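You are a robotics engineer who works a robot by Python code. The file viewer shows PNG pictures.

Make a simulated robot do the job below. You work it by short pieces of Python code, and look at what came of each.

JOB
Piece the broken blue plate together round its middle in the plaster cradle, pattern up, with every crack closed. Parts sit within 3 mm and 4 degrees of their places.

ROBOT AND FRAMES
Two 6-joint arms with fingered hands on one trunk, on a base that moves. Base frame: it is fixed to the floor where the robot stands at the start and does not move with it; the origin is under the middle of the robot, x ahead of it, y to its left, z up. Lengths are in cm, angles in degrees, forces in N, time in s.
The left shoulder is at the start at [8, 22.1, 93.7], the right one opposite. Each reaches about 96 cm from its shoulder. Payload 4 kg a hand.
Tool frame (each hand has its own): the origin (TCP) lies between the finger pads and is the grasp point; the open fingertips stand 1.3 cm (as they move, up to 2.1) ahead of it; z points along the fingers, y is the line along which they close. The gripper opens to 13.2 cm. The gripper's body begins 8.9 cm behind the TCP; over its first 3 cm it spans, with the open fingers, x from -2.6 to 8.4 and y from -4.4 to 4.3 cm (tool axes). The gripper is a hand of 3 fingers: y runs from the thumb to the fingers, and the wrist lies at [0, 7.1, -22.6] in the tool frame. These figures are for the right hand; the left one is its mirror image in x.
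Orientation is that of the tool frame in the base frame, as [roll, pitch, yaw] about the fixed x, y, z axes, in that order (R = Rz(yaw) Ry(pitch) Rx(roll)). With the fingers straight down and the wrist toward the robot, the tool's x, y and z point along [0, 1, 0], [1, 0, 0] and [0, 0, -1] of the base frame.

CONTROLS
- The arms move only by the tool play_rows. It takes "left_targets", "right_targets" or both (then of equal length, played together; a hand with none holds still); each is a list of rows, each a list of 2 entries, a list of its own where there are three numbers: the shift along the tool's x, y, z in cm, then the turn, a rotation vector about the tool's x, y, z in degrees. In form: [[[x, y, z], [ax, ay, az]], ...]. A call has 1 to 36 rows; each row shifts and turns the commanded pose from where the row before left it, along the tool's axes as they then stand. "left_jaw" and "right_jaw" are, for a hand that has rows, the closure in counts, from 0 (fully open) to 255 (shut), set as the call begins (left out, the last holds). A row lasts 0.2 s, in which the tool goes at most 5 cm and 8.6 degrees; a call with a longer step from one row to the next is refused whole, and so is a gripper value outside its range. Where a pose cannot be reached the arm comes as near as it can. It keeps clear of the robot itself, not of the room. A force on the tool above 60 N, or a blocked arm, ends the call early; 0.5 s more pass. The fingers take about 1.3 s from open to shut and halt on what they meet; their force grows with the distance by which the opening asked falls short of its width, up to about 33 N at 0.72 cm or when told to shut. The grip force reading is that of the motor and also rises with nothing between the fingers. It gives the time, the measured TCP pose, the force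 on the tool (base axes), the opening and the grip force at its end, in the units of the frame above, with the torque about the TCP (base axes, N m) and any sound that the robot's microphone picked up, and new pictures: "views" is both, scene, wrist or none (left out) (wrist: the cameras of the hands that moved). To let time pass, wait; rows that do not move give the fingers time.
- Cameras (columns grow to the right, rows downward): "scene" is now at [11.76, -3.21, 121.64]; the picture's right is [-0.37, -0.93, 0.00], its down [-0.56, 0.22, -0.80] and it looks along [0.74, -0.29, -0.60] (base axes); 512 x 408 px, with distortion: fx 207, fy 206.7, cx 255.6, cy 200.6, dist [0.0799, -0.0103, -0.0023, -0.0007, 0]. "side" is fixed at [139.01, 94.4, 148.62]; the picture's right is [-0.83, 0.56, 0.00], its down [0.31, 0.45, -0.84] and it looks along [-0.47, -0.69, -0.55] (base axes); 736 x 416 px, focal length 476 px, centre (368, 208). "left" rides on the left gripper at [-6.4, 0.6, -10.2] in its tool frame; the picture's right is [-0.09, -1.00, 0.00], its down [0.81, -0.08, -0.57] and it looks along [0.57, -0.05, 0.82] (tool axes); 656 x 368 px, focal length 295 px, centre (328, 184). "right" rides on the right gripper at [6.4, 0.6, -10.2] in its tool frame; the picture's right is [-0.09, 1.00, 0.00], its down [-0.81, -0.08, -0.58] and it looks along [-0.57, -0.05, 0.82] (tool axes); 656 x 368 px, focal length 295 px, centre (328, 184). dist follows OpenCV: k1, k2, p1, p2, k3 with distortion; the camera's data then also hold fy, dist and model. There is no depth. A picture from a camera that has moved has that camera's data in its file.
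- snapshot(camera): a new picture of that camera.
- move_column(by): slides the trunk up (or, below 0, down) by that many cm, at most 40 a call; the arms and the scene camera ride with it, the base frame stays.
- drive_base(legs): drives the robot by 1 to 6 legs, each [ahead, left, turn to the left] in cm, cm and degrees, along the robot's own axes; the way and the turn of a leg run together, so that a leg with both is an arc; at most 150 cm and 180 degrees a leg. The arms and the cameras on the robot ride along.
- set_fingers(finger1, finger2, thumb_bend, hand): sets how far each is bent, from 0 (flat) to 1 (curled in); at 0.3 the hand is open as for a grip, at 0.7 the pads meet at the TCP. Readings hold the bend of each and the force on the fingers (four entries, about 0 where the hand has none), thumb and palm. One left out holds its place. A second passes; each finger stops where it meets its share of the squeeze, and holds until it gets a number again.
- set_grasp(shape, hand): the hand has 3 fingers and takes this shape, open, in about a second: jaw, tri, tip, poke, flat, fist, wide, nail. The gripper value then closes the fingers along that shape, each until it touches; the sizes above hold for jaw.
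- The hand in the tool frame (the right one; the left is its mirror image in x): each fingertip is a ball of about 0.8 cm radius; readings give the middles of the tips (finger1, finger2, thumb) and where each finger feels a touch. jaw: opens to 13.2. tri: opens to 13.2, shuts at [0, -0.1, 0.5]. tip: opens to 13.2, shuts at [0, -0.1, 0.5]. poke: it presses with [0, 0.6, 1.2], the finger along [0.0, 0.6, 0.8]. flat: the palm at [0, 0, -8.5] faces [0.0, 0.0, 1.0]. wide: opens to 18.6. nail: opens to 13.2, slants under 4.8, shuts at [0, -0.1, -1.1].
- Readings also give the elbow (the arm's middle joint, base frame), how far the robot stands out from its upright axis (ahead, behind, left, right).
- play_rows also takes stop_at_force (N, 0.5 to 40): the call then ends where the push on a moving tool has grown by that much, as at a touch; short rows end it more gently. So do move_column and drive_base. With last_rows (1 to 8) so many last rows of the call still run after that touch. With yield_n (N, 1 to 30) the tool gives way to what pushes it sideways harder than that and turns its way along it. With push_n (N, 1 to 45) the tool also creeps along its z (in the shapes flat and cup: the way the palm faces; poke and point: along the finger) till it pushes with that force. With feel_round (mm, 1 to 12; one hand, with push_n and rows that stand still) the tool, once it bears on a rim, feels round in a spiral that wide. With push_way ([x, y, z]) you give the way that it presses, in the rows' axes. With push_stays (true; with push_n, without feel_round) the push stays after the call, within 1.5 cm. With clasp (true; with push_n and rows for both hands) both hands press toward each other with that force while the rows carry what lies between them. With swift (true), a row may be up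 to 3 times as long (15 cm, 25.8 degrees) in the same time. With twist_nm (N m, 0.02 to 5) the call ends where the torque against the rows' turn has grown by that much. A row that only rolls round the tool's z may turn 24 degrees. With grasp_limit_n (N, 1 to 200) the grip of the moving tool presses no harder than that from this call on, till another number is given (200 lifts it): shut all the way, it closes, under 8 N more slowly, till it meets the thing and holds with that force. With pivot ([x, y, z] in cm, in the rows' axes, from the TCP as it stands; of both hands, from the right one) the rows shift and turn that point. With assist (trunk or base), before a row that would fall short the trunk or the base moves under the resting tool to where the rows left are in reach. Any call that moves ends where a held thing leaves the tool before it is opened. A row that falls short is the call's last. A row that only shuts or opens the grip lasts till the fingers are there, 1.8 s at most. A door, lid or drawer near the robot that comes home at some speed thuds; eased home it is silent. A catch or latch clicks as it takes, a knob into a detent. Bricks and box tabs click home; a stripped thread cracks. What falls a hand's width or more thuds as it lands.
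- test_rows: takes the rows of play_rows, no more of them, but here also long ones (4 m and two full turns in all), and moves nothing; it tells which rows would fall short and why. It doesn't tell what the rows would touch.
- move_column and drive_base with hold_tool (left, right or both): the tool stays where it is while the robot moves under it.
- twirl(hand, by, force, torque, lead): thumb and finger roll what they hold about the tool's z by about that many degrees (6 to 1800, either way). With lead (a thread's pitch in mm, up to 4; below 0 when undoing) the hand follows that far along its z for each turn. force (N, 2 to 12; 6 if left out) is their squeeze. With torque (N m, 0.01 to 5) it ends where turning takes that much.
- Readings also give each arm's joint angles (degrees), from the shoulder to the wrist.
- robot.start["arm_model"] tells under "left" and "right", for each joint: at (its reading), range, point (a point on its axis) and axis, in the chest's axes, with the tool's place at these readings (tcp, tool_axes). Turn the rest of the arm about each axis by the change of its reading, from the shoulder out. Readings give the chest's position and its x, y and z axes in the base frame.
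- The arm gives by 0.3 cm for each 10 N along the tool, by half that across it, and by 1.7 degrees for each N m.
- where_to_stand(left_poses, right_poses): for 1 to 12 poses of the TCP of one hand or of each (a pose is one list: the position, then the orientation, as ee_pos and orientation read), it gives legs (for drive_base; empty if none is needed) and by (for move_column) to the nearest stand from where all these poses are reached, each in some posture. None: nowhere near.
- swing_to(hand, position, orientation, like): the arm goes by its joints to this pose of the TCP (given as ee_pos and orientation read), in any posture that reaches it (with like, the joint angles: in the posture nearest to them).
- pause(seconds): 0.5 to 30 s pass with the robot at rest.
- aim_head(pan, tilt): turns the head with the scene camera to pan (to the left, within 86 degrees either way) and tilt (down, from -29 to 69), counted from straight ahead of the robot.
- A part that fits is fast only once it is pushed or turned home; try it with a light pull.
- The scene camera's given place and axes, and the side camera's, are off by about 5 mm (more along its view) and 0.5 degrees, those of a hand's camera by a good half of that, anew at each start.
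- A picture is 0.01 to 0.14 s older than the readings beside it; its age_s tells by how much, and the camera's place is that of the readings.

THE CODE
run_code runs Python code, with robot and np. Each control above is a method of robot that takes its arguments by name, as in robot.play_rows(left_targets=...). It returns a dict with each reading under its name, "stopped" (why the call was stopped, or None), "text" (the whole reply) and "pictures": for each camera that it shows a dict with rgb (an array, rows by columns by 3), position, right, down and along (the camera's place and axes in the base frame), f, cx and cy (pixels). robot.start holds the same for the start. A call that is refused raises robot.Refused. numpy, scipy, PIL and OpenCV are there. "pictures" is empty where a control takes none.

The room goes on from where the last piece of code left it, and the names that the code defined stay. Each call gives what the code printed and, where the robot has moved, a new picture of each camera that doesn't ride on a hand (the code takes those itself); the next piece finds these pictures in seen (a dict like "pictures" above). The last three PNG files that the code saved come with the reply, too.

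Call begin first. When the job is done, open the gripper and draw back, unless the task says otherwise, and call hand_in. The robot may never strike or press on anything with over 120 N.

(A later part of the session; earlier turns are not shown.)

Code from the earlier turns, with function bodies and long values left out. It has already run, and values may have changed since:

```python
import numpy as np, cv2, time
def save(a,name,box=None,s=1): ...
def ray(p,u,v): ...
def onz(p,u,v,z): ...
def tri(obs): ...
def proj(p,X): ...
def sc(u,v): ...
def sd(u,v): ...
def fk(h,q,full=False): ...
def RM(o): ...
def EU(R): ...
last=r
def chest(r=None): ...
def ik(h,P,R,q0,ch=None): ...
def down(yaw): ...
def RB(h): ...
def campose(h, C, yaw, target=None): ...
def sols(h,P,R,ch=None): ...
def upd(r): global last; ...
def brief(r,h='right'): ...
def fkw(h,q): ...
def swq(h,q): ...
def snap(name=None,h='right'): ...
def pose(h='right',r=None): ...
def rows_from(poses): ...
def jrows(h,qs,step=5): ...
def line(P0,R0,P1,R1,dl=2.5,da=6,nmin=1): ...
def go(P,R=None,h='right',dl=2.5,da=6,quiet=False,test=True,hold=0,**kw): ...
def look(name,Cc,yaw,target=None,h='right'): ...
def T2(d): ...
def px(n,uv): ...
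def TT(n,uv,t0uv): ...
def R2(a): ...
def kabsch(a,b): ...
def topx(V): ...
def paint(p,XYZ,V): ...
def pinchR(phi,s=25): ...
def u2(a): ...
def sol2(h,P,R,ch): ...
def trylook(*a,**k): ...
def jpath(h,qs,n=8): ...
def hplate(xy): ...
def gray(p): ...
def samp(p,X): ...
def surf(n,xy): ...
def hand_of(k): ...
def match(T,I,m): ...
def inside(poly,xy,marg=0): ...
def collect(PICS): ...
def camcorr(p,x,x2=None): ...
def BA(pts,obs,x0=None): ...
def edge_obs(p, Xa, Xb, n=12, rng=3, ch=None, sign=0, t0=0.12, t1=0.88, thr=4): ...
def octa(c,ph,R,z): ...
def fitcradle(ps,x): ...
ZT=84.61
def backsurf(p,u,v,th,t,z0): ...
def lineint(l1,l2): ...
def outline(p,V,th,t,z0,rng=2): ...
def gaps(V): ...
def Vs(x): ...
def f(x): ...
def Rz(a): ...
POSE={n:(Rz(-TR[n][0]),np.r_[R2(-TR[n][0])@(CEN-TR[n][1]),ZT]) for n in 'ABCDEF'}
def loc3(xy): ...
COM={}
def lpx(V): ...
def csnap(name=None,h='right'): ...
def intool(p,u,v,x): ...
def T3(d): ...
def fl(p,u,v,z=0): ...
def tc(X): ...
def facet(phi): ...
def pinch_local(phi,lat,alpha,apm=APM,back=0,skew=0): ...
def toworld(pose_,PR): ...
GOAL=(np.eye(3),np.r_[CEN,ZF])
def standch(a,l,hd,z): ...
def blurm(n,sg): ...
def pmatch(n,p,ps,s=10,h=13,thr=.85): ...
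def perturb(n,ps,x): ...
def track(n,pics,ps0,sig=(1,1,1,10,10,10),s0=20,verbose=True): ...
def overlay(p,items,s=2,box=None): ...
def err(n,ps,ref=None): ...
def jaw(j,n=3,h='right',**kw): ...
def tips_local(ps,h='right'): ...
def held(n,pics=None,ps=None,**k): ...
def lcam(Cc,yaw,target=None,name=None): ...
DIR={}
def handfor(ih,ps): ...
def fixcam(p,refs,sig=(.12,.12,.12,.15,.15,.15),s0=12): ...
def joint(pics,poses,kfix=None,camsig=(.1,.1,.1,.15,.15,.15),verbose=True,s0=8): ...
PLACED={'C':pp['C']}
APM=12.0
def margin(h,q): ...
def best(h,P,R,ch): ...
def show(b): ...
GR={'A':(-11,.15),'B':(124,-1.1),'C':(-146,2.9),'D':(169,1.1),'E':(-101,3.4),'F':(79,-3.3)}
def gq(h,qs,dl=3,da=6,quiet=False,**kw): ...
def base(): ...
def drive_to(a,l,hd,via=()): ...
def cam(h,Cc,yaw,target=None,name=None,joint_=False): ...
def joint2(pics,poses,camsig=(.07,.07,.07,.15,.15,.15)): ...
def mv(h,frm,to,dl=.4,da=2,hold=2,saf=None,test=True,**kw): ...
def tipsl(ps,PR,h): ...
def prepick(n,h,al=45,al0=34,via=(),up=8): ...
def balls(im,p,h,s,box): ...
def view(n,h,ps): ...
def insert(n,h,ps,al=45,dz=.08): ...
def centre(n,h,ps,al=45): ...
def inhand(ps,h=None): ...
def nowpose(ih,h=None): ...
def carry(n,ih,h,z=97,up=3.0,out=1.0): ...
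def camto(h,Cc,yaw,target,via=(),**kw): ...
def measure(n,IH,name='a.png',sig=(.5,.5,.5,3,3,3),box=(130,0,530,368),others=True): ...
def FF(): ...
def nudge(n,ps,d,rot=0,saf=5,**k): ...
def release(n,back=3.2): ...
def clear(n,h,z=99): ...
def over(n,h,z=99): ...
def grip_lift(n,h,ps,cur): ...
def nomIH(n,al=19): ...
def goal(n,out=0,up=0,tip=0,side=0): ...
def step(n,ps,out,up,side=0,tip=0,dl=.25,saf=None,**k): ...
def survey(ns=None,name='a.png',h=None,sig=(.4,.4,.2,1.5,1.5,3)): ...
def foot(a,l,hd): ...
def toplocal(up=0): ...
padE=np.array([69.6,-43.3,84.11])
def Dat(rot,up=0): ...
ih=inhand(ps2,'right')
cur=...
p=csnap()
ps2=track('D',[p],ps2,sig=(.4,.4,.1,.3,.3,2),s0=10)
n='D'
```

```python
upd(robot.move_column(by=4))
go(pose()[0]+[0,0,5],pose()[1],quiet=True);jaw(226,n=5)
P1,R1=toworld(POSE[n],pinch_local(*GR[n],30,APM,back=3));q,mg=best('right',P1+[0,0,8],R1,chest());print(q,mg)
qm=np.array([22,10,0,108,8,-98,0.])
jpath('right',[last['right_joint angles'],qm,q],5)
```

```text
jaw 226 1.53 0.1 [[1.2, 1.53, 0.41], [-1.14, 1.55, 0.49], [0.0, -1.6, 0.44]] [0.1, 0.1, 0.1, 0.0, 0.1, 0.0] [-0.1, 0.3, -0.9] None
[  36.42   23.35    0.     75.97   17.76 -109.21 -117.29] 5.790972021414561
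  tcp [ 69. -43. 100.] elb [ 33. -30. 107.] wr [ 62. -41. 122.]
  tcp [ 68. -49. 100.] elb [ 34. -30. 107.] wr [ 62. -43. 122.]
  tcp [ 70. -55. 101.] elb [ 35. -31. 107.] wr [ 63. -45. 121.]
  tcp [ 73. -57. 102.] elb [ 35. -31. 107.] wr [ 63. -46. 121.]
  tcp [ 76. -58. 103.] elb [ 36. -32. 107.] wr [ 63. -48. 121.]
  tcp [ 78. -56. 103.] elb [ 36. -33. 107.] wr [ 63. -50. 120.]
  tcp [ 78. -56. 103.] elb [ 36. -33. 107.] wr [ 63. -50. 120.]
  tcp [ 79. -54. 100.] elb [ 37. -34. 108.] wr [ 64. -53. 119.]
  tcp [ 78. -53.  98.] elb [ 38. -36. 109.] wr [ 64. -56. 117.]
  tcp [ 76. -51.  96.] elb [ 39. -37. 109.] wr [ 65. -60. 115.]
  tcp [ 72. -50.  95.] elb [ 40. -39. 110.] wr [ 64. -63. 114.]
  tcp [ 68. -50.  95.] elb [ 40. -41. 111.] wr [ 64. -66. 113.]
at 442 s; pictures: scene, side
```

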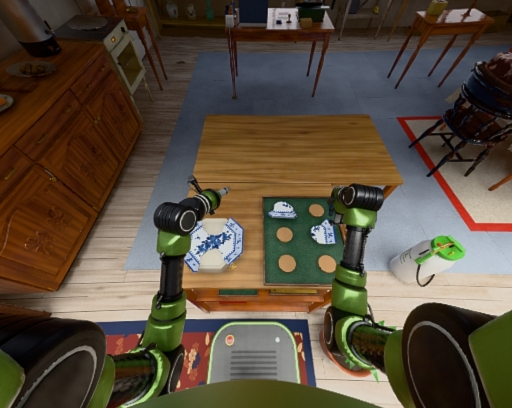

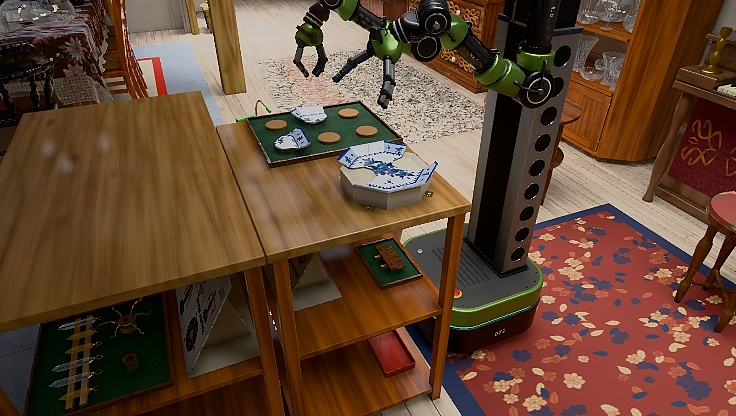

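```python
psp=prepick(n,'right',al0=30,via=[qm])
```

```text
path min z 95.14037190043564
t 453.5 stopped None | pos [67.75, -50.28, 95.13] [120.1, -0.4, 164.8] F [-0.3, -0.1, 0.6] w 1.53 gf 0.1 q [36.4, 22.9, 0.0, 76.4, 17.8, -109.4, -117.1]
t 455.8 stopped None | pos [67.81, -50.29, 87.93] [135.4, 0.4, 165.0] F [-0.1, -0.4, -0.5] w 1.53 gf 0.0 q [31.5, 18.5, 0.0, 76.7, 4.4, -96.9, -116.4]
 track D pts [27] med px 0.09 dx [-0.14  0.06 -0.18 -0.37  0.04  0.11]
1.53
at 456 s; pictures: scene, side, a.png
```

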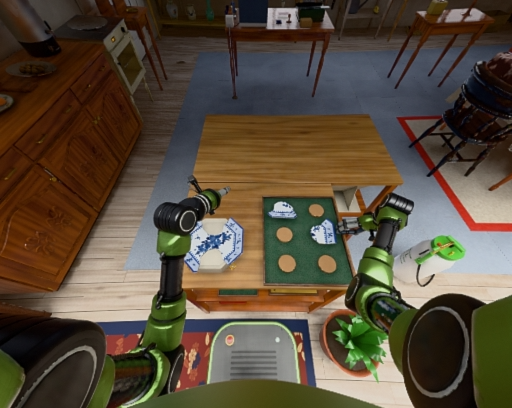

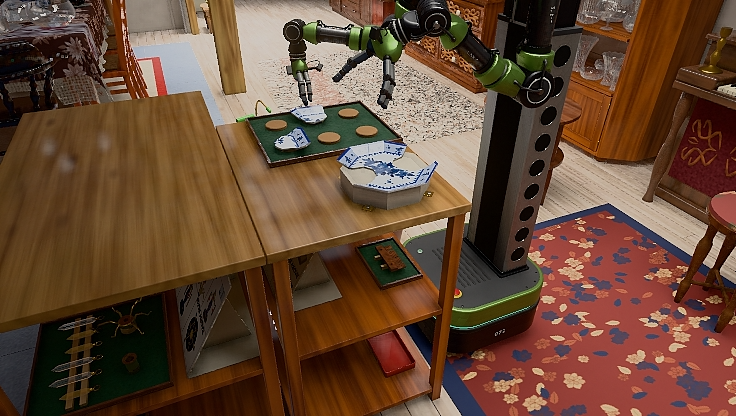

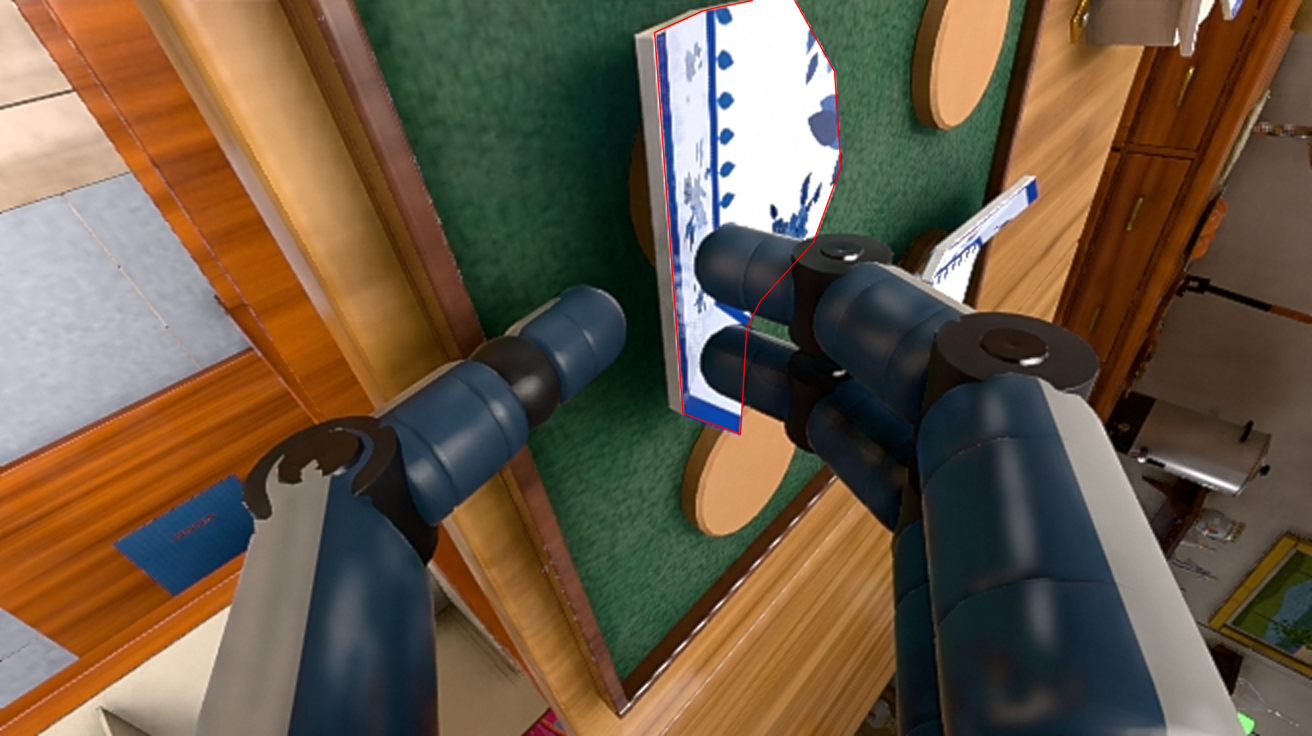

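```python
cur=insert(n,'right',psp,dz=.17)
psp,cur=centre(n,'right',psp)
```

```text
mv [67.84, -49.76, 86.89] F [-0.4, -0.02, 0.15] fing [0.0, 0.1, 0.0, 0.1, 0.0, 0.0] None
 tips ap [13.13 13.06 15.31] off [ 1.55  1.54 -1.43]
 mv [68.19, -48.73, 86.2] F [0.27, 0.11, -0.34] fing [0.0, 0.0, 0.1, 0.0, 0.1, 0.0] None
 tips ap [12.03 11.97 14.22] off [ 1.43  1.41 -1.56]
 mv [68.38, -47.46, 85.69] F [0.52, 0.33, -0.24] fing [0.0, 0.0, 0.1, 0.1, 0.0, 0.1] None
 tips ap [10.75 10.69 12.94] off [ 1.55  1.53 -1.43]
 track D pts [15] med px 0.11 dx [ 0.04 -0.07  0.18  0.09 -0.03 -0.05]
 tips ap [10.7  10.63 12.89] off [ 1.42  1.41 -1.56]
 centre by [ 0.05 -0.21  0.3 ]
 mv [68.49, -47.67, 85.97] F [0.07, -0.1, -0.29] fing [0.0, 0.0, 0.0, 0.0, 0.0, 0.0] None
at 461 s; pictures: scene, side, a.png
```

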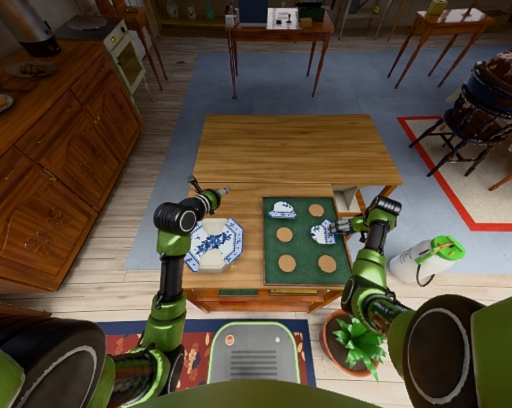

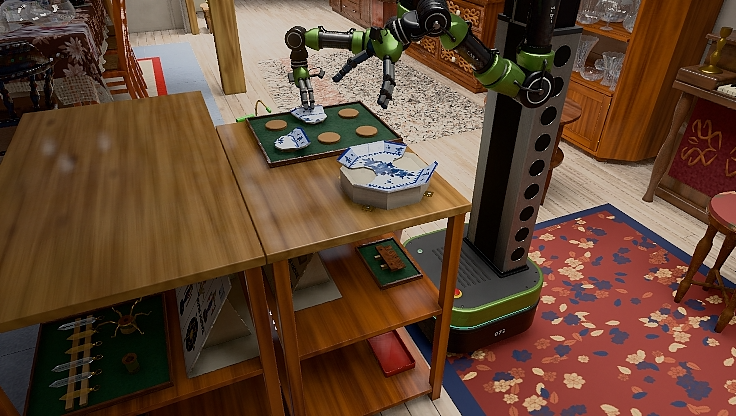

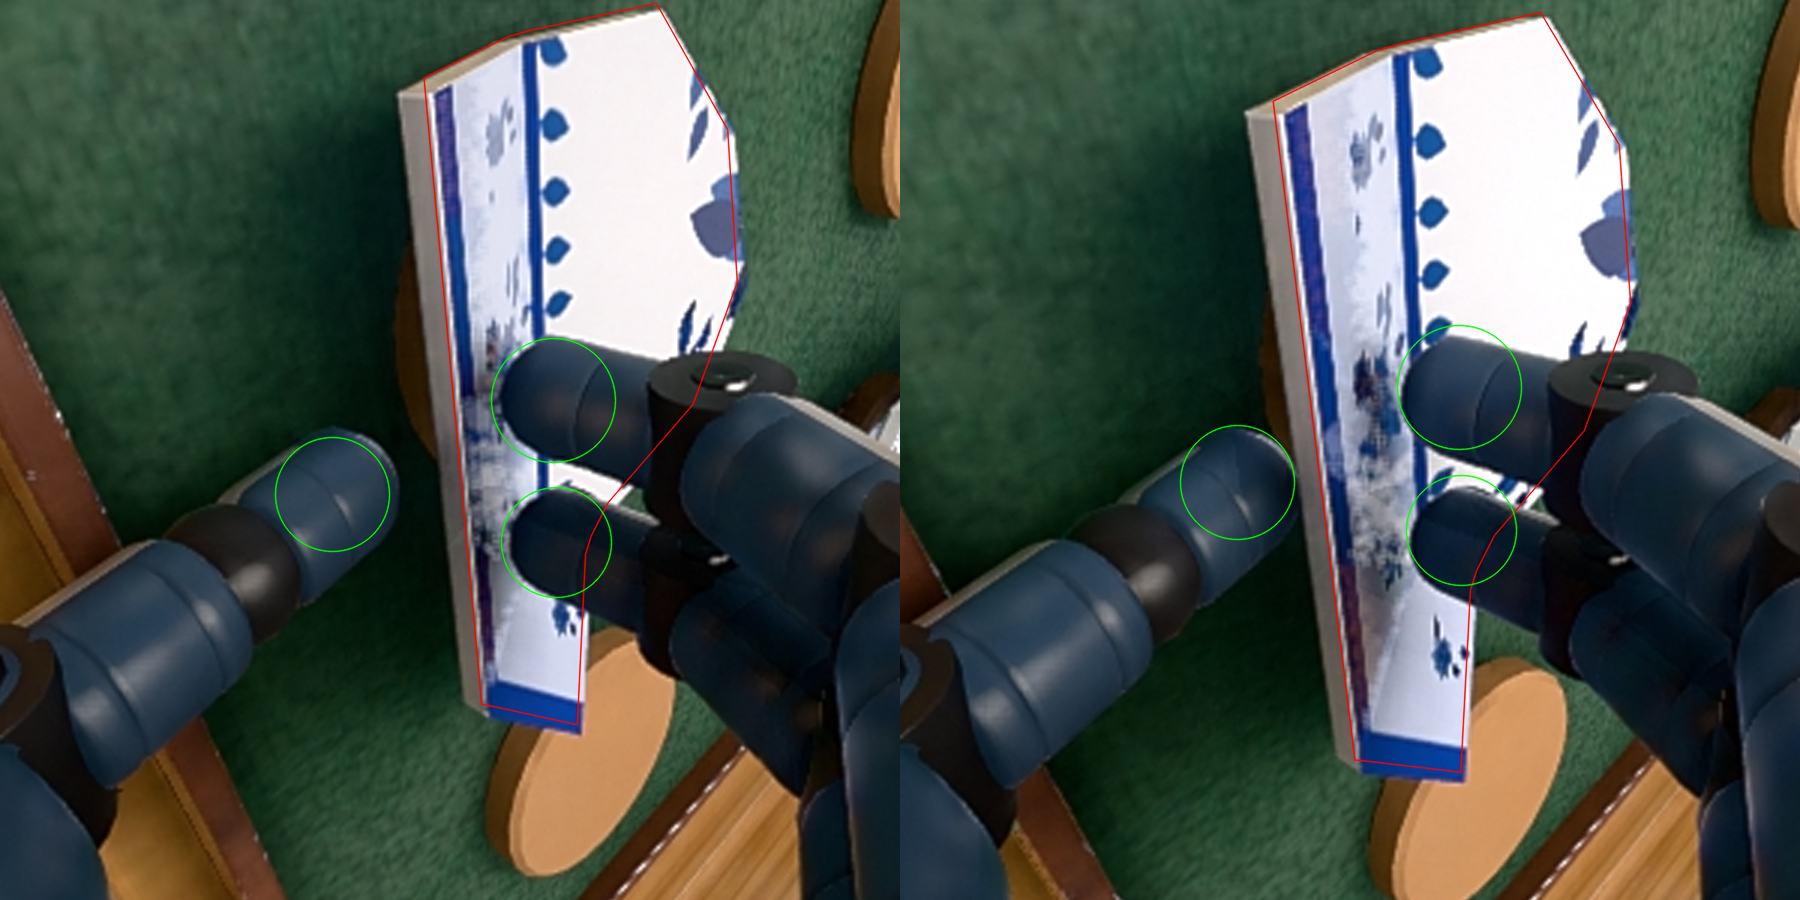

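```python
IH=grip_lift(n,'right',psp,cur);brief(last)
```

```text
jaw 255 0.36 7.3 [[1.21, 0.66, 0.42], [-1.24, 0.83, 0.57], [0.05, -1.24, 0.44]] [4.1, 2.8, 0.0, 0.1, 6.6, 0.1] [0.2, 0.5, 0.3] None
[[1.12, 0.31, 0.72], [-1.25, 0.16, 0.69], [0.02, -0.48, 0.13]]
 mv [68.4, -47.73, 86.97] F [0.02, 0.15, -0.31] fing [4.3, 3.7, 0.1, 0.0, 8.4, 0.1] None
 mv [68.39, -47.87, 88.19] F [-0.39, -0.03, -1.19] fing [7.7, 6.9, 0.1, 0.1, 15.6, 0.0] None
 mv [68.5, -47.78, 89.66] F [0.03, -0.1, -1.23] fing [7.5, 6.7, 0.0, 0.1, 15.0, 0.1] None
[[1.1, 0.09, 0.38], [-1.2, 0.07, 0.42], [-0.05, -0.42, 0.48]] 0.26
t 467.8 stopped None | pos [68.5, -47.78, 89.66] [109.3, 0.2, 165.0] F [-0.9, -0.1, -1.3] w 0.26 gf 16.0 q [36.9, 24.7, 0.0, 59.0, 26.1, -99.9, -121.5]
at 468 s; pictures: scene, side, a.png
```

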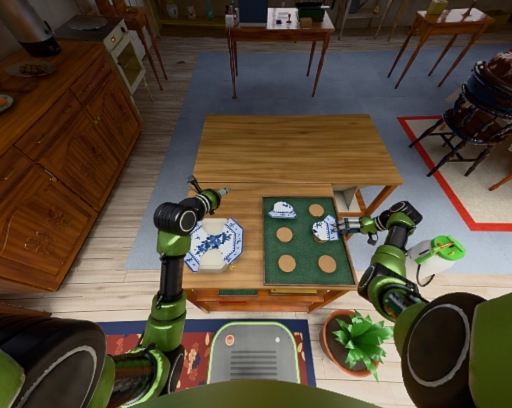

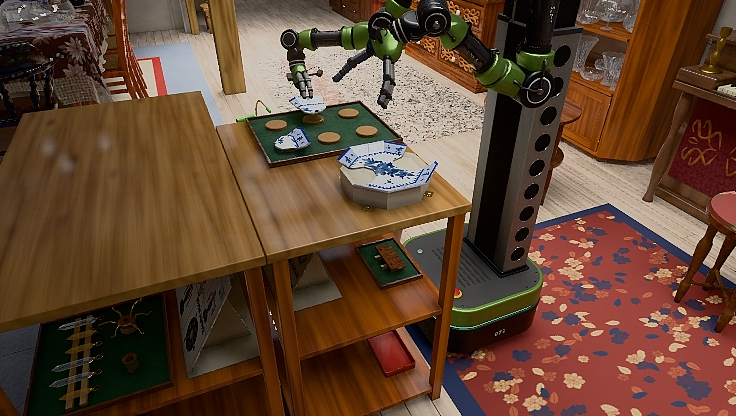

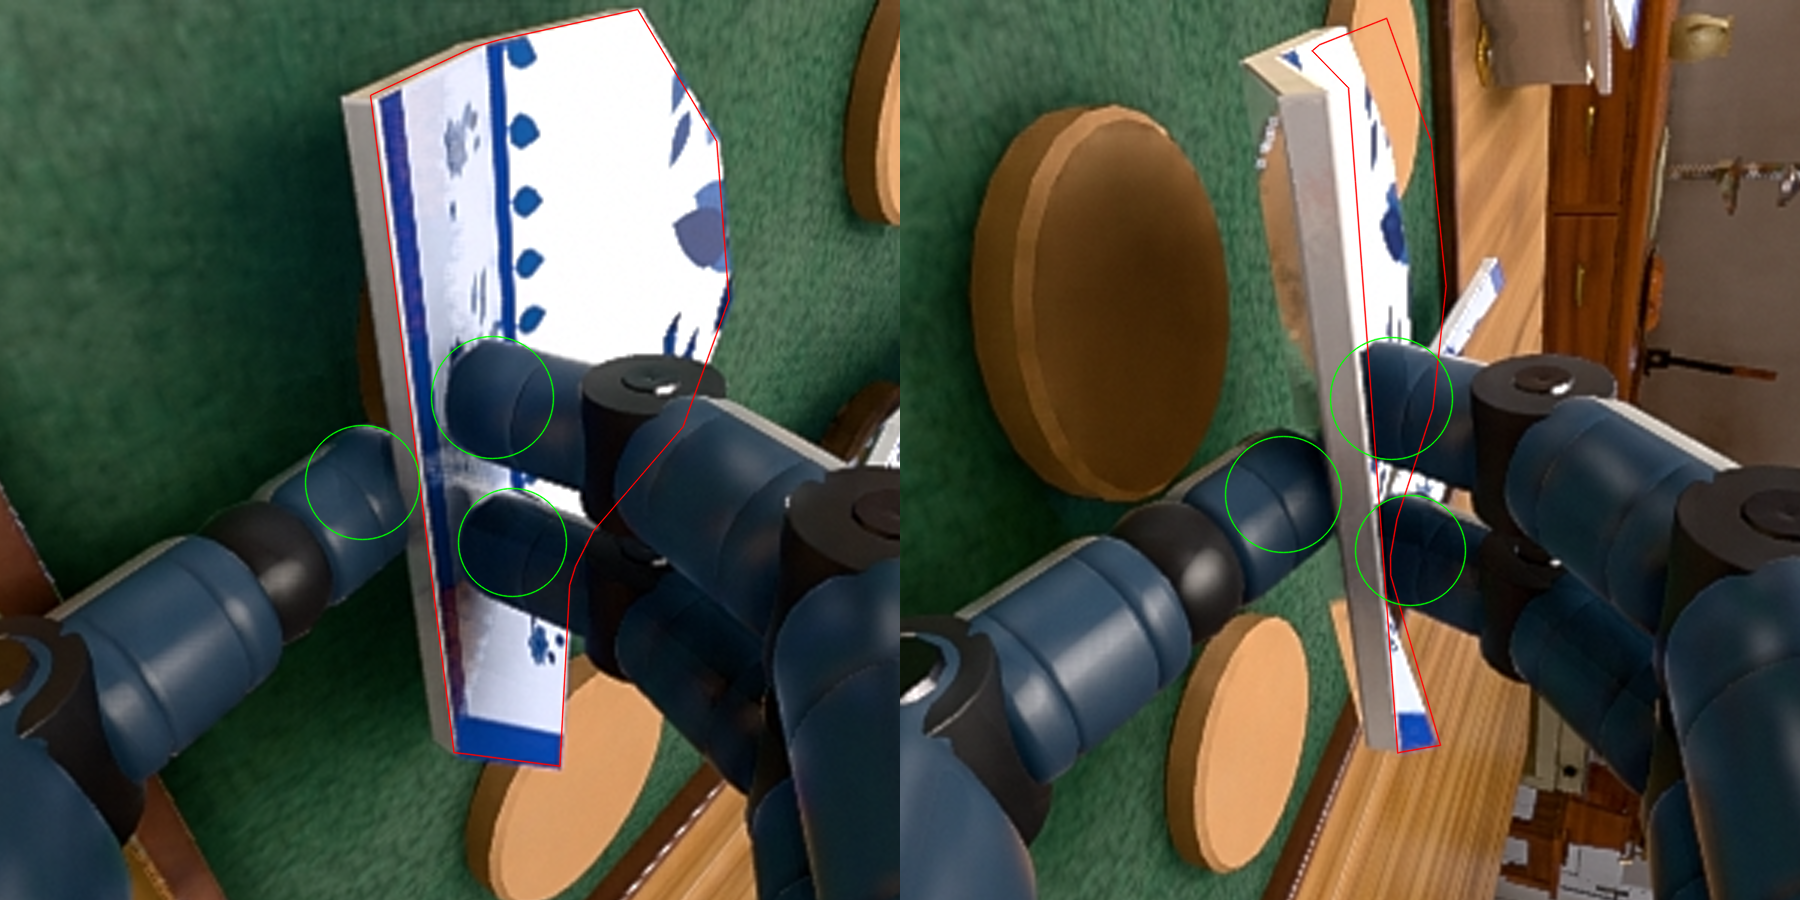

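```python
IH=nomIH(n,17)
P,R=pose();go([P[0],P[1]+1,95],R,dl=1,quiet=True)
go([78,-30,99],pinchR(205,18),dl=1.5,da=3)
drive_to(6,0,0)
brief(last);brief(last,'left')
def armpts(h,q):
    P_,T_,pts=fkw(h,q);ch_=[pts[1],pts[3],pts[5],P_+T_@np.array([0,0,-11]),P_];return np.concatenate([np.linspace(a,b,10) for a,b in zip(ch_[:-1],ch_[1:])])
def armdist(ql,qr):
    a,b=armpts('left',ql),armpts('right',qr);return np.linalg.norm(a[:,None]-b[None],axis=2).min()
qr,mg=best('right',*handfor(IH,goal('D',1,3.5)),chest());print(qr,mg)
for Cc in [(69,7,114),(68,10,114)]:
  for yaw in (-165,180,165,150):
    P_,R_=campose('left',np.array(Cc,float),yaw,(68,4.5,87));b=best('left',P_,R_,chest());print(Cc,yaw,P_,show(b),armdist(b[0],qr).round(1))
```

```text
t 473.6 stopped None | pos [77.91, -29.94, 98.93] [108.0, 0.2, 115.3] F [-0.6, 0.1, -0.8] w 0.33 gf 15.4 q [7.8, -4.8, 0.0, 112.0, 21.4, -83.1, -41.5]
[[-18.1, 0.1, 0.0], [0.0, 0.0, -0.4]]
base [  5.96  -0.6  -10.7 ] [6.  0.5] -0.13298532095019233 None
t 475.9 stopped None | pos [60.03, -26.78, 98.9] [108.2, 0.0, 114.5] F [0.2, -0.2, -0.6] w 0.37 gf 15.9 q [7.5, -4.8, 0.0, 112.1, 21.1, -83.2, -40.8]
t 475.9 stopped None | pos [61.51, 4.93, 109.38] [-167.7, 39.5, -157.2] F [0.1, 0.2, -0.6] w 13.12 gf 0.1 q [-7.0, -6.6, 0.0, 136.5, 21.5, -71.3, 115.2]
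[-57.9   11.15   0.    80.71 -28.49 -74.79  61.14] 40.20600857105951
(69, 7, 114) -165 [ 69.1    6.01 101.81] [-4, 6, 115, 21, -75, 114] 9.5
(69, 7, 114) 180 [ 69.12   5.86 101.82] [1, 6, 114, 35, -81, 97] 10.4
(69, 7, 114) 165 [ 69.1    5.72 101.83] [6, 8, 111, 46, -90, 83] 11.2
(69, 7, 114) 150 [ 69.04   5.58 101.85] [10, 11, 106, 54, -100, 70] 11.9
(68, 10, 114) -165 [ 68.55   7.71 101.99] [0, 3, 117, 27, -71, 113] 10.6
(68, 10, 114) 180 [ 68.57   7.57 102.02] [6, 3, 116, 42, -77, 96] 11.5
(68, 10, 114) 165 [ 68.55   7.43 102.05] [10, 5, 112, 53, -87, 81] 12.4
(68, 10, 114) 150 [ 68.5    7.29 102.08] [14, 8, 107, 61, -98, 67] 13.0
at 476 s; pictures: scene, side
```

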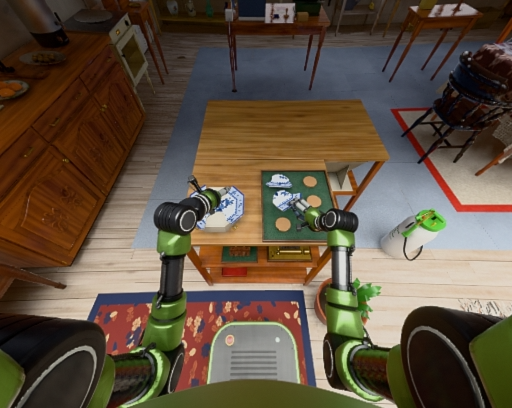

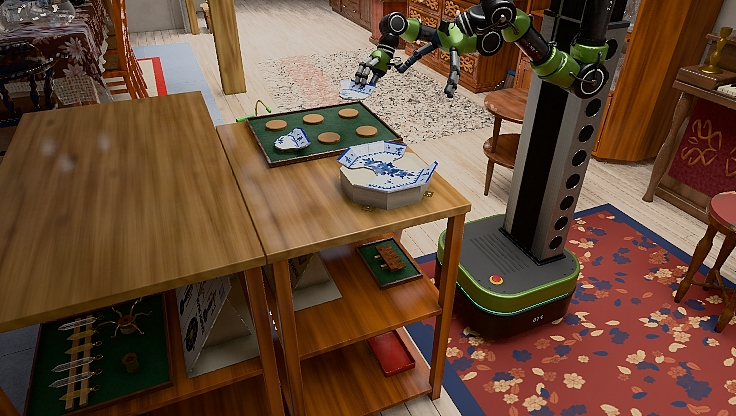

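```python
qr2,mg=best('right',*handfor(IH,goal('D',1,7)),chest())
out_=[]
for Cc in [(70,16,113),(72,20,112),(68,20,112),(74,14,116),(72,10,120),(68,24,110)]:
  for yaw in (-170,175,160,145):
    P_,R_=campose('left',np.array(Cc,float),yaw,(68,4.5,87));b=best('left',P_,R_,chest())
    if b[1]>3: print(Cc,yaw,P_.round(),show(b),armdist(b[0],qr).round(1),armdist(b[0],qr2).round(1))
```

```text
(70, 16, 113) -170 [ 70.  11. 102.] [12, 5, 113, 47, -75, 108] 13.1 11.5
(70, 16, 113) 175 [ 70.  11. 102.] [17, 6, 109, 59, -82, 92] 13.9 12.9
(70, 16, 113) 160 [ 70.  11. 102.] [20, 8, 104, 68, -91, 78] 14.7 13.3
(70, 16, 113) 145 [ 70.  11. 102.] [23, 12, 97, 75, -102, 65] 15.3 13.2
(72, 20, 112) -170 [ 71.  14. 102.] [19, 9, 107, 55, -78, 110] 14.5 13.4
(72, 20, 112) 175 [ 71.  14. 102.] [22, 9, 103, 66, -84, 95] 15.4 14.6
(72, 20, 112) 160 [ 71.  13. 102.] [25, 12, 97, 75, -92, 81] 16.0 15.3
(72, 20, 112) 145 [ 71.  13. 102.] [27, 15, 89, 82, -103, 67] 16.6 15.2
(68, 20, 112) -170 [ 69.  14. 102.] [19, 0, 114, 56, -70, 105] 14.7 13.6
(68, 20, 112) 175 [ 69.  14. 102.] [23, 2, 110, 68, -78, 88] 15.6 13.6
(68, 20, 112) 160 [ 69.  13. 102.] [26, 4, 104, 77, -89, 73] 15.6 13.6
(68, 20, 112) 145 [ 69.  13. 102.] [28, 9, 96, 83, -101, 59] 15.5 13.5
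(74, 14, 116) -170 [ 72.  10. 104.] [10, 15, 108, 42, -86, 114] 12.3 10.7
(74, 14, 116) 175 [ 72.  10. 105.] [14, 16, 105, 53, -91, 100] 13.3 11.9
(74, 14, 116) 160 [ 72.  10. 105.] [17, 17, 100, 63, -98, 87] 14.0 13.0
(74, 14, 116) 145 [ 72.  10. 105.] [19, 21, 93, 70, -107, 75] 14.7 13.6
(72, 10, 120) -170 [ 71.   8. 108.] [4, 15, 115, 32, -89, 114] 11.3 9.3
(72, 10, 120) 175 [ 71.   8. 108.] [8, 16, 113, 45, -94, 101] 12.2 10.4
(72, 10, 120) 160 [ 71.   8. 108.] [12, 17, 109, 56, -101, 89] 12.8 11.5
(72, 10, 120) 145 [ 71.   8. 108.] [14, 21, 103, 64, -110, 77] 13.5 12.1
(68, 24, 110) -170 [ 69.  16. 101.] [25, 1, 110, 65, -71, 104] 16.2 14.8
(68, 24, 110) 175 [ 69.  16. 101.] [28, 2, 105, 77, -79, 87] 16.5 14.8
(68, 24, 110) 160 [ 69.  16. 101.] [31, 5, 98, 85, -89, 72] 16.5 14.8
(68, 24, 110) 145 [ 69.  16. 101.] [33, 9, 89, 90, -102, 57] 16.4 14.7
at 476 s; pictures: none, as the robot has not moved
```

```python
camto('left',(71,20,112),160,(68,4.5,87))
Ph,Rh=handfor(IH,goal(n,1.5,3.5))
go([60,-14,97],pinchR(185,17),dl=1.5,da=3)
go([Ph[0],Ph[1],95],Rh,dl=1.2,da=3)
go(Ph,Rh,dl=.6,hold=3)
ps=measure(n,IH,sig=(.7,.7,.7,6,6,4))
```

```text
path min z 101.09686916160157
t 479.6 stopped None | pos [70.3, 13.42, 101.66] [-146.1, 28.8, -170.2] F [0.0, 0.7, 0.6] w 13.12 gf 0.1 q [25.3, 9.4, 0.0, 99.1, 75.6, -91.5, 78.7]
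t 482.9 stopped None | pos [59.96, -14.18, 96.96] [107.0, 0.0, 95.0] F [1.1, -0.3, -1.4] w 0.37 gf 16.1 q [-25.4, -9.5, 0.0, 112.6, -5.5, -70.4, 9.9]
t 486.9 stopped None | pos [59.16, 5.9, 95.24] [107.1, 0.1, 79.4] F [0.3, -0.1, -1.6] w 0.37 gf 15.7 q [-58.7, 10.4, 0.0, 87.3, -28.3, -80.2, 59.2]
t 488.9 stopped None | pos [59.0, 5.86, 91.34] [107.1, 0.1, 79.4] F [-0.5, -0.3, -1.4] w 0.37 gf 16.4 q [-58.6, 10.6, 0.0, 80.8, -28.9, -74.7, 62.2]
 cam [41] 0.08 [ 0.08  0.05 -0.05  0.01 -0.03 -0.04]
 track D pts [34] med px 0.07 dx [ 0.04 -0.04 -0.25 -1.05 -0.09 -0.4 ]
 ERR D [-1.53  0.05  3.08] [-1.13  0.03 -0.43]
   placed C [-0.06  0.05  0.1 ] [-0.02  1.08 -0.78]
   placed B [-0.03  0.07  0.05] [ 0.57 -0.3   0.33]
   placed F [0.03 0.05 0.01] [0.62 0.36 0.1 ]
   placed E [-0.   -0.05 -0.04] [ 0.08  0.59 -0.2 ]
at 489 s; pictures: scene, side, a.png
```

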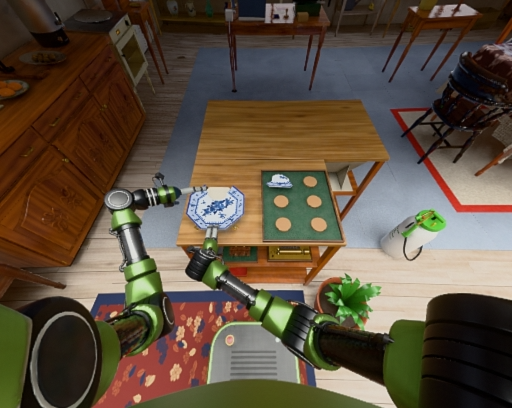

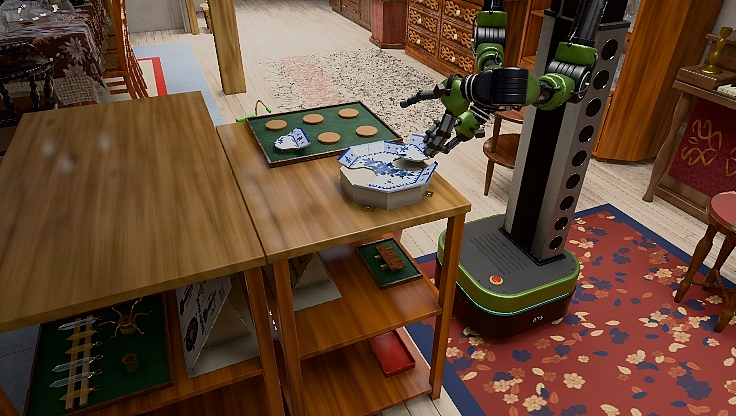

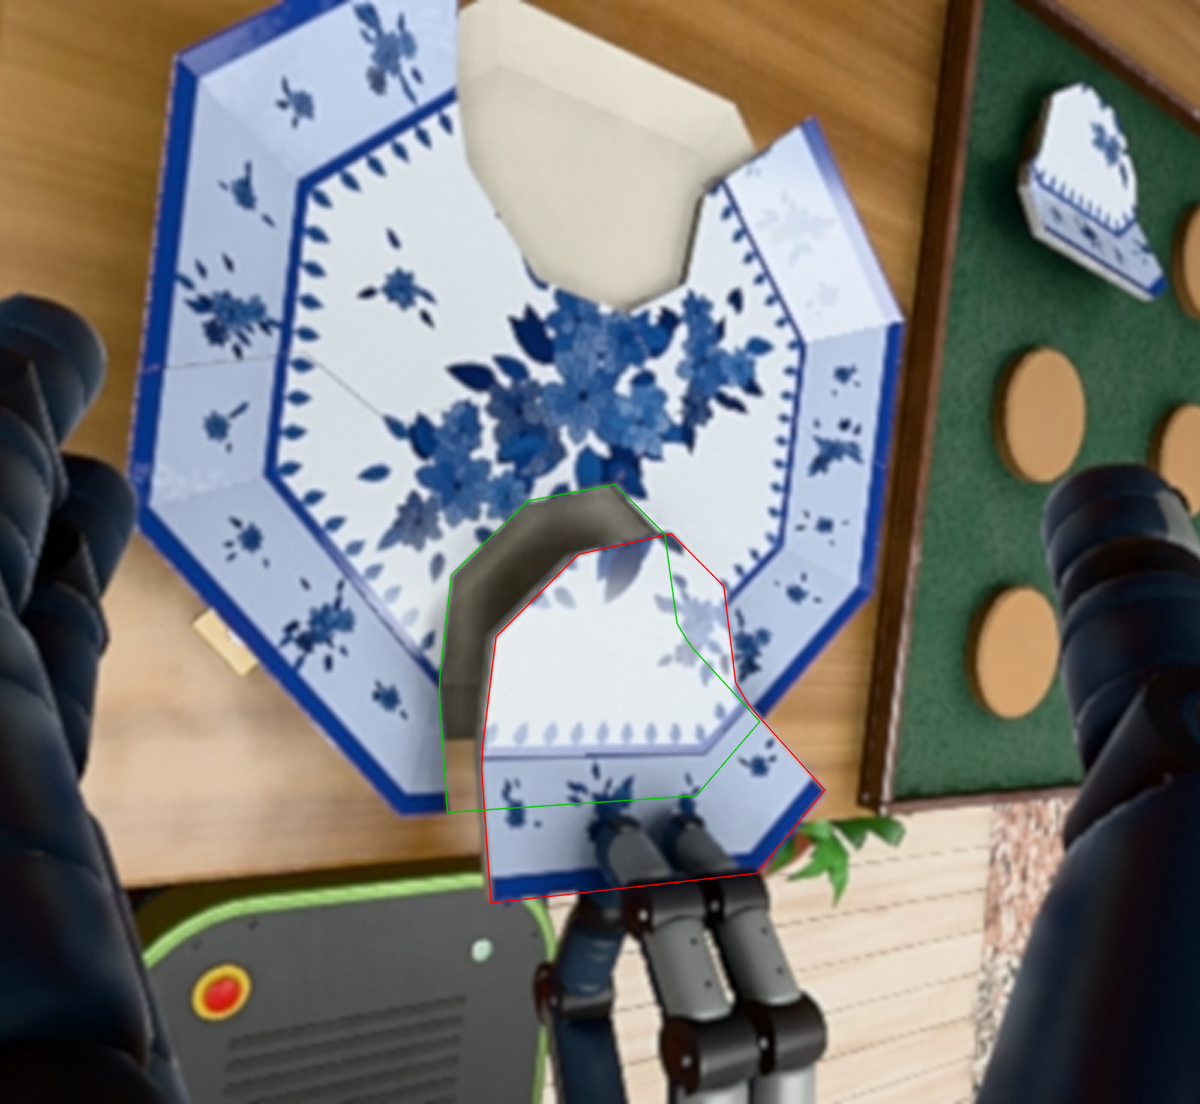

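```python
for m in PLACED: PLACED[m]=perturb(m,GOAL,np.r_[err(m,PLACED[m])[0][:2],.03,0,0,err(m,PLACED[m])[1][2]])
ps=step(n,ps,1.1,1.0,-.02,tip=3,dl=.4,others=False,name=None)
ps=step(n,ps,1.1,.7,-.02,tip=3,others=False,name=None,saf=3)
ps=step(n,ps,1.0,.3,-.02,tip=3,others=False,name=None,saf=3)
ps=step(n,ps,.55,.2,-.02,tip=2,saf=3)
```

```text
step 1.1 1.0 -0.02 F [ 0.12  0.01 -1.22] fing [7.7, 7.0, 0.1, 0.0, 15.9, 0.0] None
 cam [41] 0.08 [ 0.08  0.05 -0.04  0.   -0.03 -0.04]
 track D pts [33] med px 0.06 dx [-0.02  0.03 -0.05 -0.11 -0.21  0.28]
 ERR D [-1.22  0.02  1.31] [0.19 2.71 0.2 ]
step 1.1 0.7 -0.02 F [ 0.05 -0.23 -0.97] fing [7.7, 7.1, 0.1, 0.0, 15.8, 0.0] None
 cam [41] 0.08 [ 0.08  0.05 -0.04  0.   -0.04 -0.04]
 track D pts [32] med px 0.08 dx [-0.06  0.01 -0.02  0.04  0.04  0.03]
 ERR D [-1.1   0.09  0.97] [0.24 2.75 0.13]
step 1.0 0.3 -0.02 F [-0.28  0.15 -1.33] fing [7.7, 7.0, 0.0, 0.1, 15.6, 0.0] None
 cam [41] 0.08 [ 0.08  0.06 -0.04  0.01 -0.03 -0.04]
 track D pts [30] med px 0.05 dx [-0.04  0.03 -0.01 -0.05 -0.27 -0.08]
 ERR D [-1.01  0.    0.58] [-0.28  2.66  0.14]
step 0.55 0.2 -0.02 F [ 0.39 -0.12 -1.18] fing [7.8, 7.1, 0.1, 0.0, 16.0, 0.0] None
 cam [41] 0.08 [ 0.08  0.05 -0.05  0.   -0.03 -0.04]
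 track D pts [31] med px 0.06 dx [ 0.12  0.03  0.07  0.    0.24 -0.07]
 ERR D [-0.7   0.06  0.37] [ 0.17  2.51 -0.52]
   placed C [-0.07  0.    0.04] [-0.06  0.84 -0.65]
   placed B [-0.03  0.07  0.04] [ 0.53 -0.01  0.29]
   placed F [0.03 0.05 0.02] [0.77 0.06 0.1 ]
   placed E [ 0.   -0.07 -0.07] [ 0.    0.41 -0.19]
at 495 s; pictures: scene, side, a.png
```

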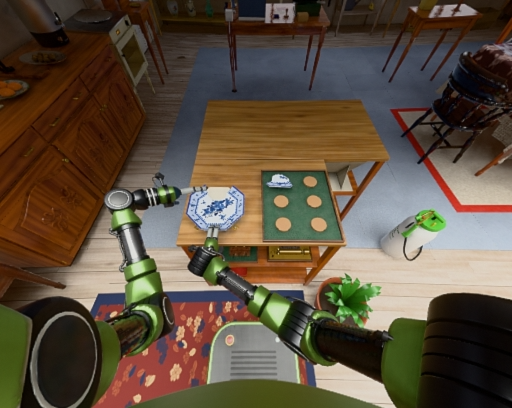

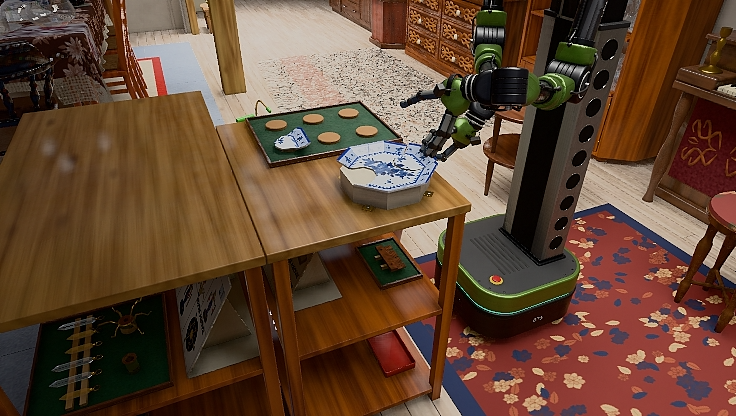

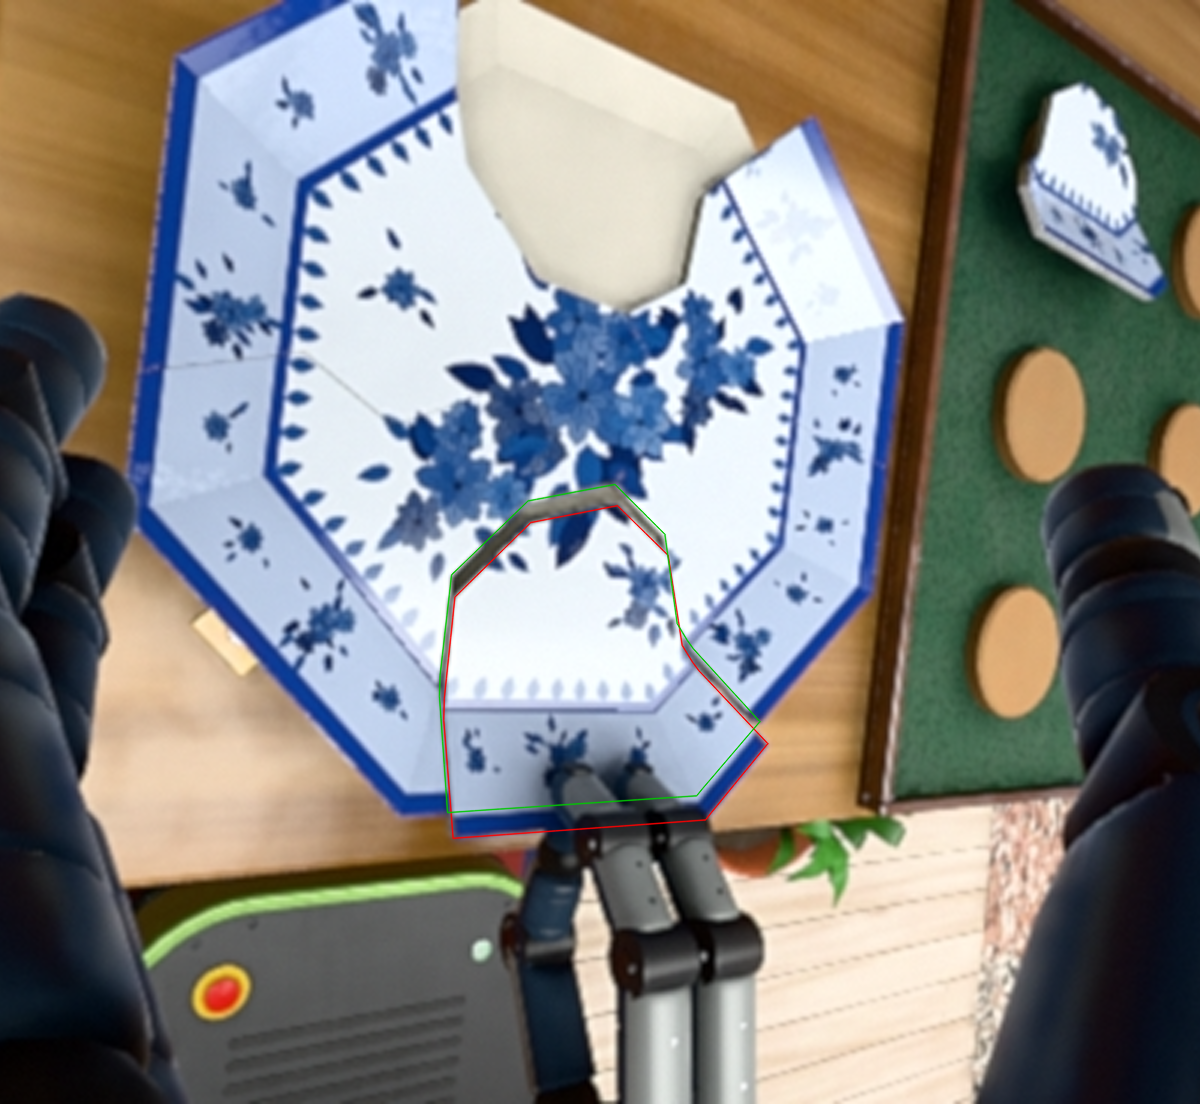

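```python
ps=step(n,ps,.25,.13,-.01,tip=1,saf=4,dl=.15,name=None)
ps=step(n,ps,.06,.08,0,tip=.3,saf=4,dl=.15)
```

```text
step 0.25 0.13 -0.01 F [ 0.26  0.45 -0.74] fing [8.0, 7.1, 0.1, 0.0, 16.0, 0.0] None
 cam [41] 0.08 [ 0.08  0.05 -0.04  0.   -0.04 -0.04]
 track D pts [32] med px 0.07 dx [-0.07  0.01  0.05 -0.04 -0.55  0.27]
 ERR D [-0.27  0.    0.2 ] [-0.23  0.6   0.33]
   placed C [-0.07  0.    0.04] [-0.07  0.84 -0.64]
   placed B [-0.03  0.07  0.05] [ 0.47 -0.02  0.29]
   placed F [0.03 0.05 0.02] [0.76 0.06 0.1 ]
   placed E [-0.   -0.04 -0.02] [ 0.    0.07 -0.11]
step 0.06 0.08 0 F [-0.09  0.46 -0.84] fing [8.3, 6.8, 0.0, 0.0, 15.7, 0.1] None
 cam [41] 0.08 [ 0.08  0.05 -0.05  0.   -0.03 -0.04]
 track D pts [34] med px 0.06 dx [-0.04 -0.07 -0.05 -0.01  0.27 -0.02]
 ERR D [-0.11  0.03  0.08] [0.18 0.39 0.1 ]
   placed C [-0.07  0.    0.04] [-0.07  0.84 -0.63]
   placed B [-0.03  0.07  0.04] [ 0.47 -0.02  0.29]
   placed F [0.03 0.05 0.02] [0.77 0.06 0.1 ]
   placed E [ 0.   -0.05 -0.03] [ 0.    0.08 -0.1 ]
at 498 s; pictures: scene, side, a.png
```

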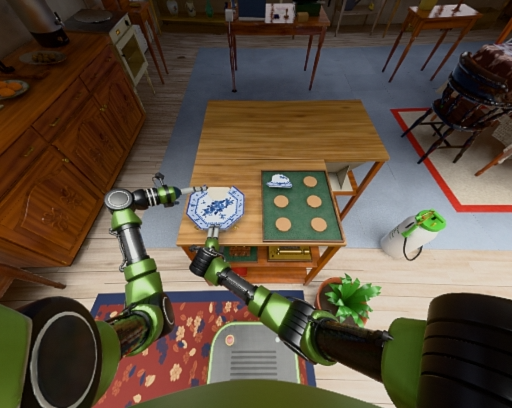

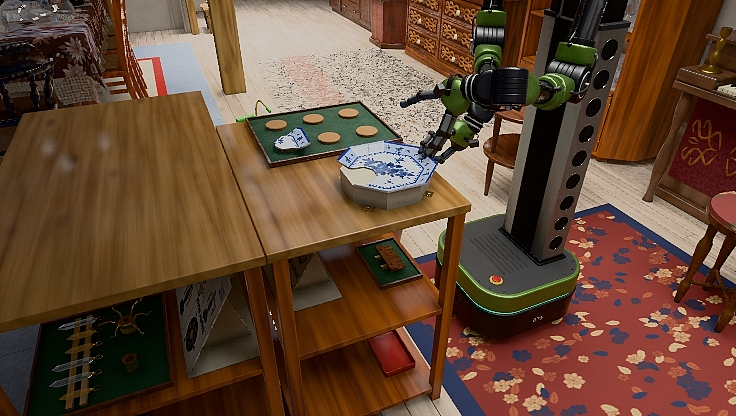

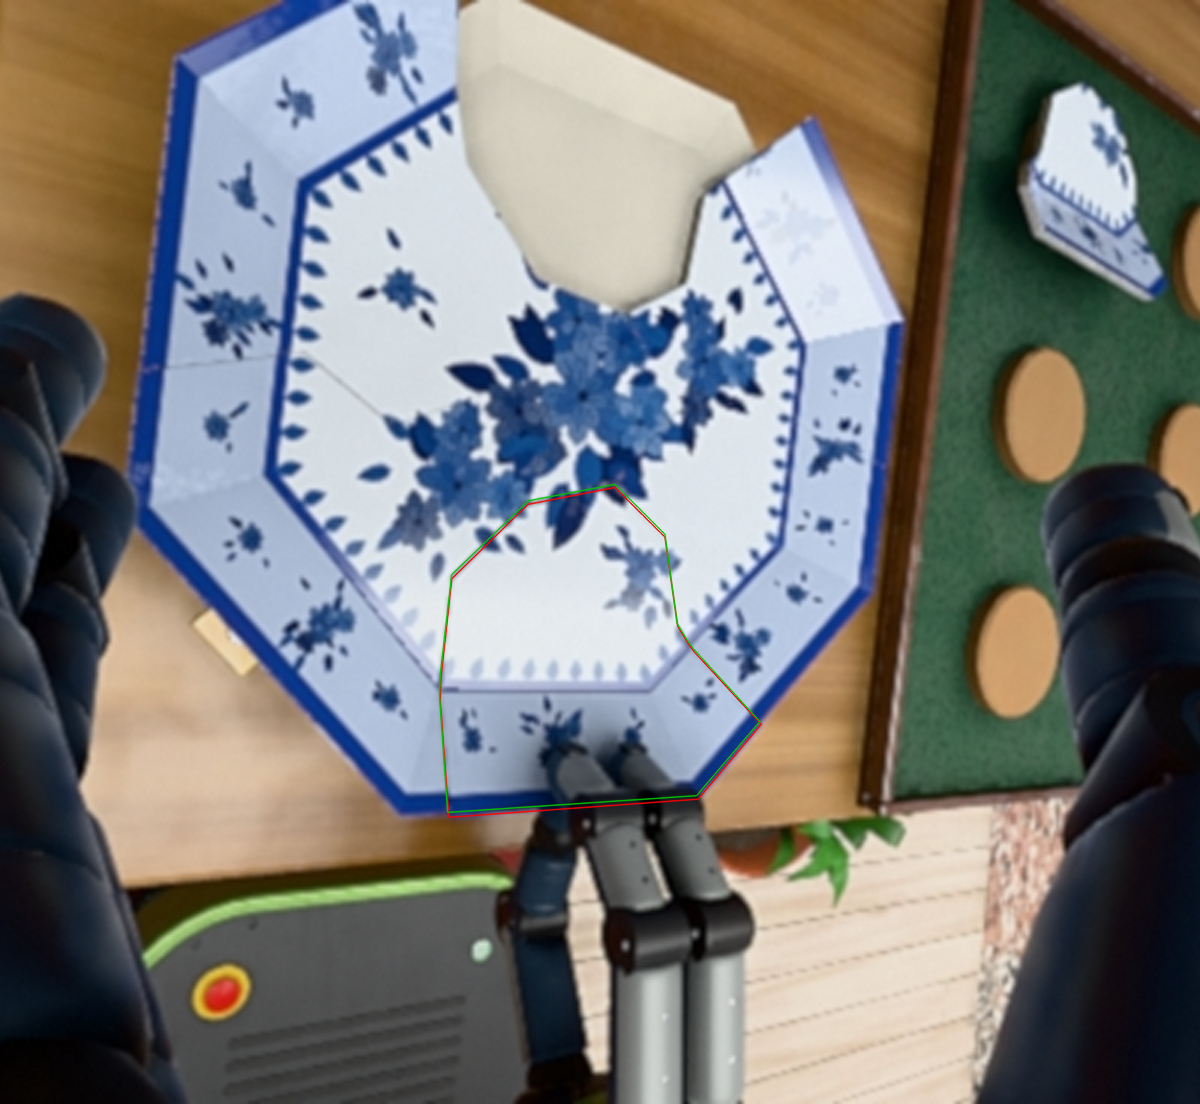

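```python
ps=nudge(n,ps,np.r_[-.08*u2(DIR[n]),-.05],name=None,others=False)
for i in range(3):
    if FF()[2]>-.2: break
    ps=nudge(n,ps,[0,0,-.07],name=None,others=False)
```

```text
nudge [ 0.08 -0.   -0.05] 0 F [-0.31  0.44 -1.  ] [8.1, 6.7, 0.1, 0.0, 16.0, 0.0] None
 cam [41] 0.08 [ 0.08  0.05 -0.05  0.   -0.03 -0.05]
 track D pts [33] med px 0.07 dx [ 0.05  0.1  -0.11 -0.02  0.3  -0.13]
 ERR D [-0.04 -0.01  0.08] [ 0.15  0.69 -0.03]
nudge [ 0.    0.   -0.07] 0 F [-0.53 -0.15 -0.22] [8.3, 6.5, 0.0, 0.0, 15.4, 0.0] None
 cam [41] 0.08 [ 0.07  0.05 -0.05 -0.   -0.04 -0.04]
 track D pts [35] med px 0.07 dx [ 0.08 -0.14  0.08  0.11 -0.65  0.04]
 ERR D [-0.03  0.05  0.05] [ 0.24 -0.06 -0.09]
nudge [ 0.    0.   -0.07] 0 F [-0.14 -0.29  0.77] [9.1, 7.1, 0.0, 0.0, 14.9, 0.0] None
 cam [41] 0.08 [ 0.08  0.05 -0.05 -0.   -0.04 -0.04]
 track D pts [35] med px 0.07 dx [ 0.01 -0.    0.05 -0.1  -0.27 -0.13]
 ERR D [-0.02  0.06  0.06] [ 0.15 -0.33 -0.11]
at 502 s; pictures: scene, side
```

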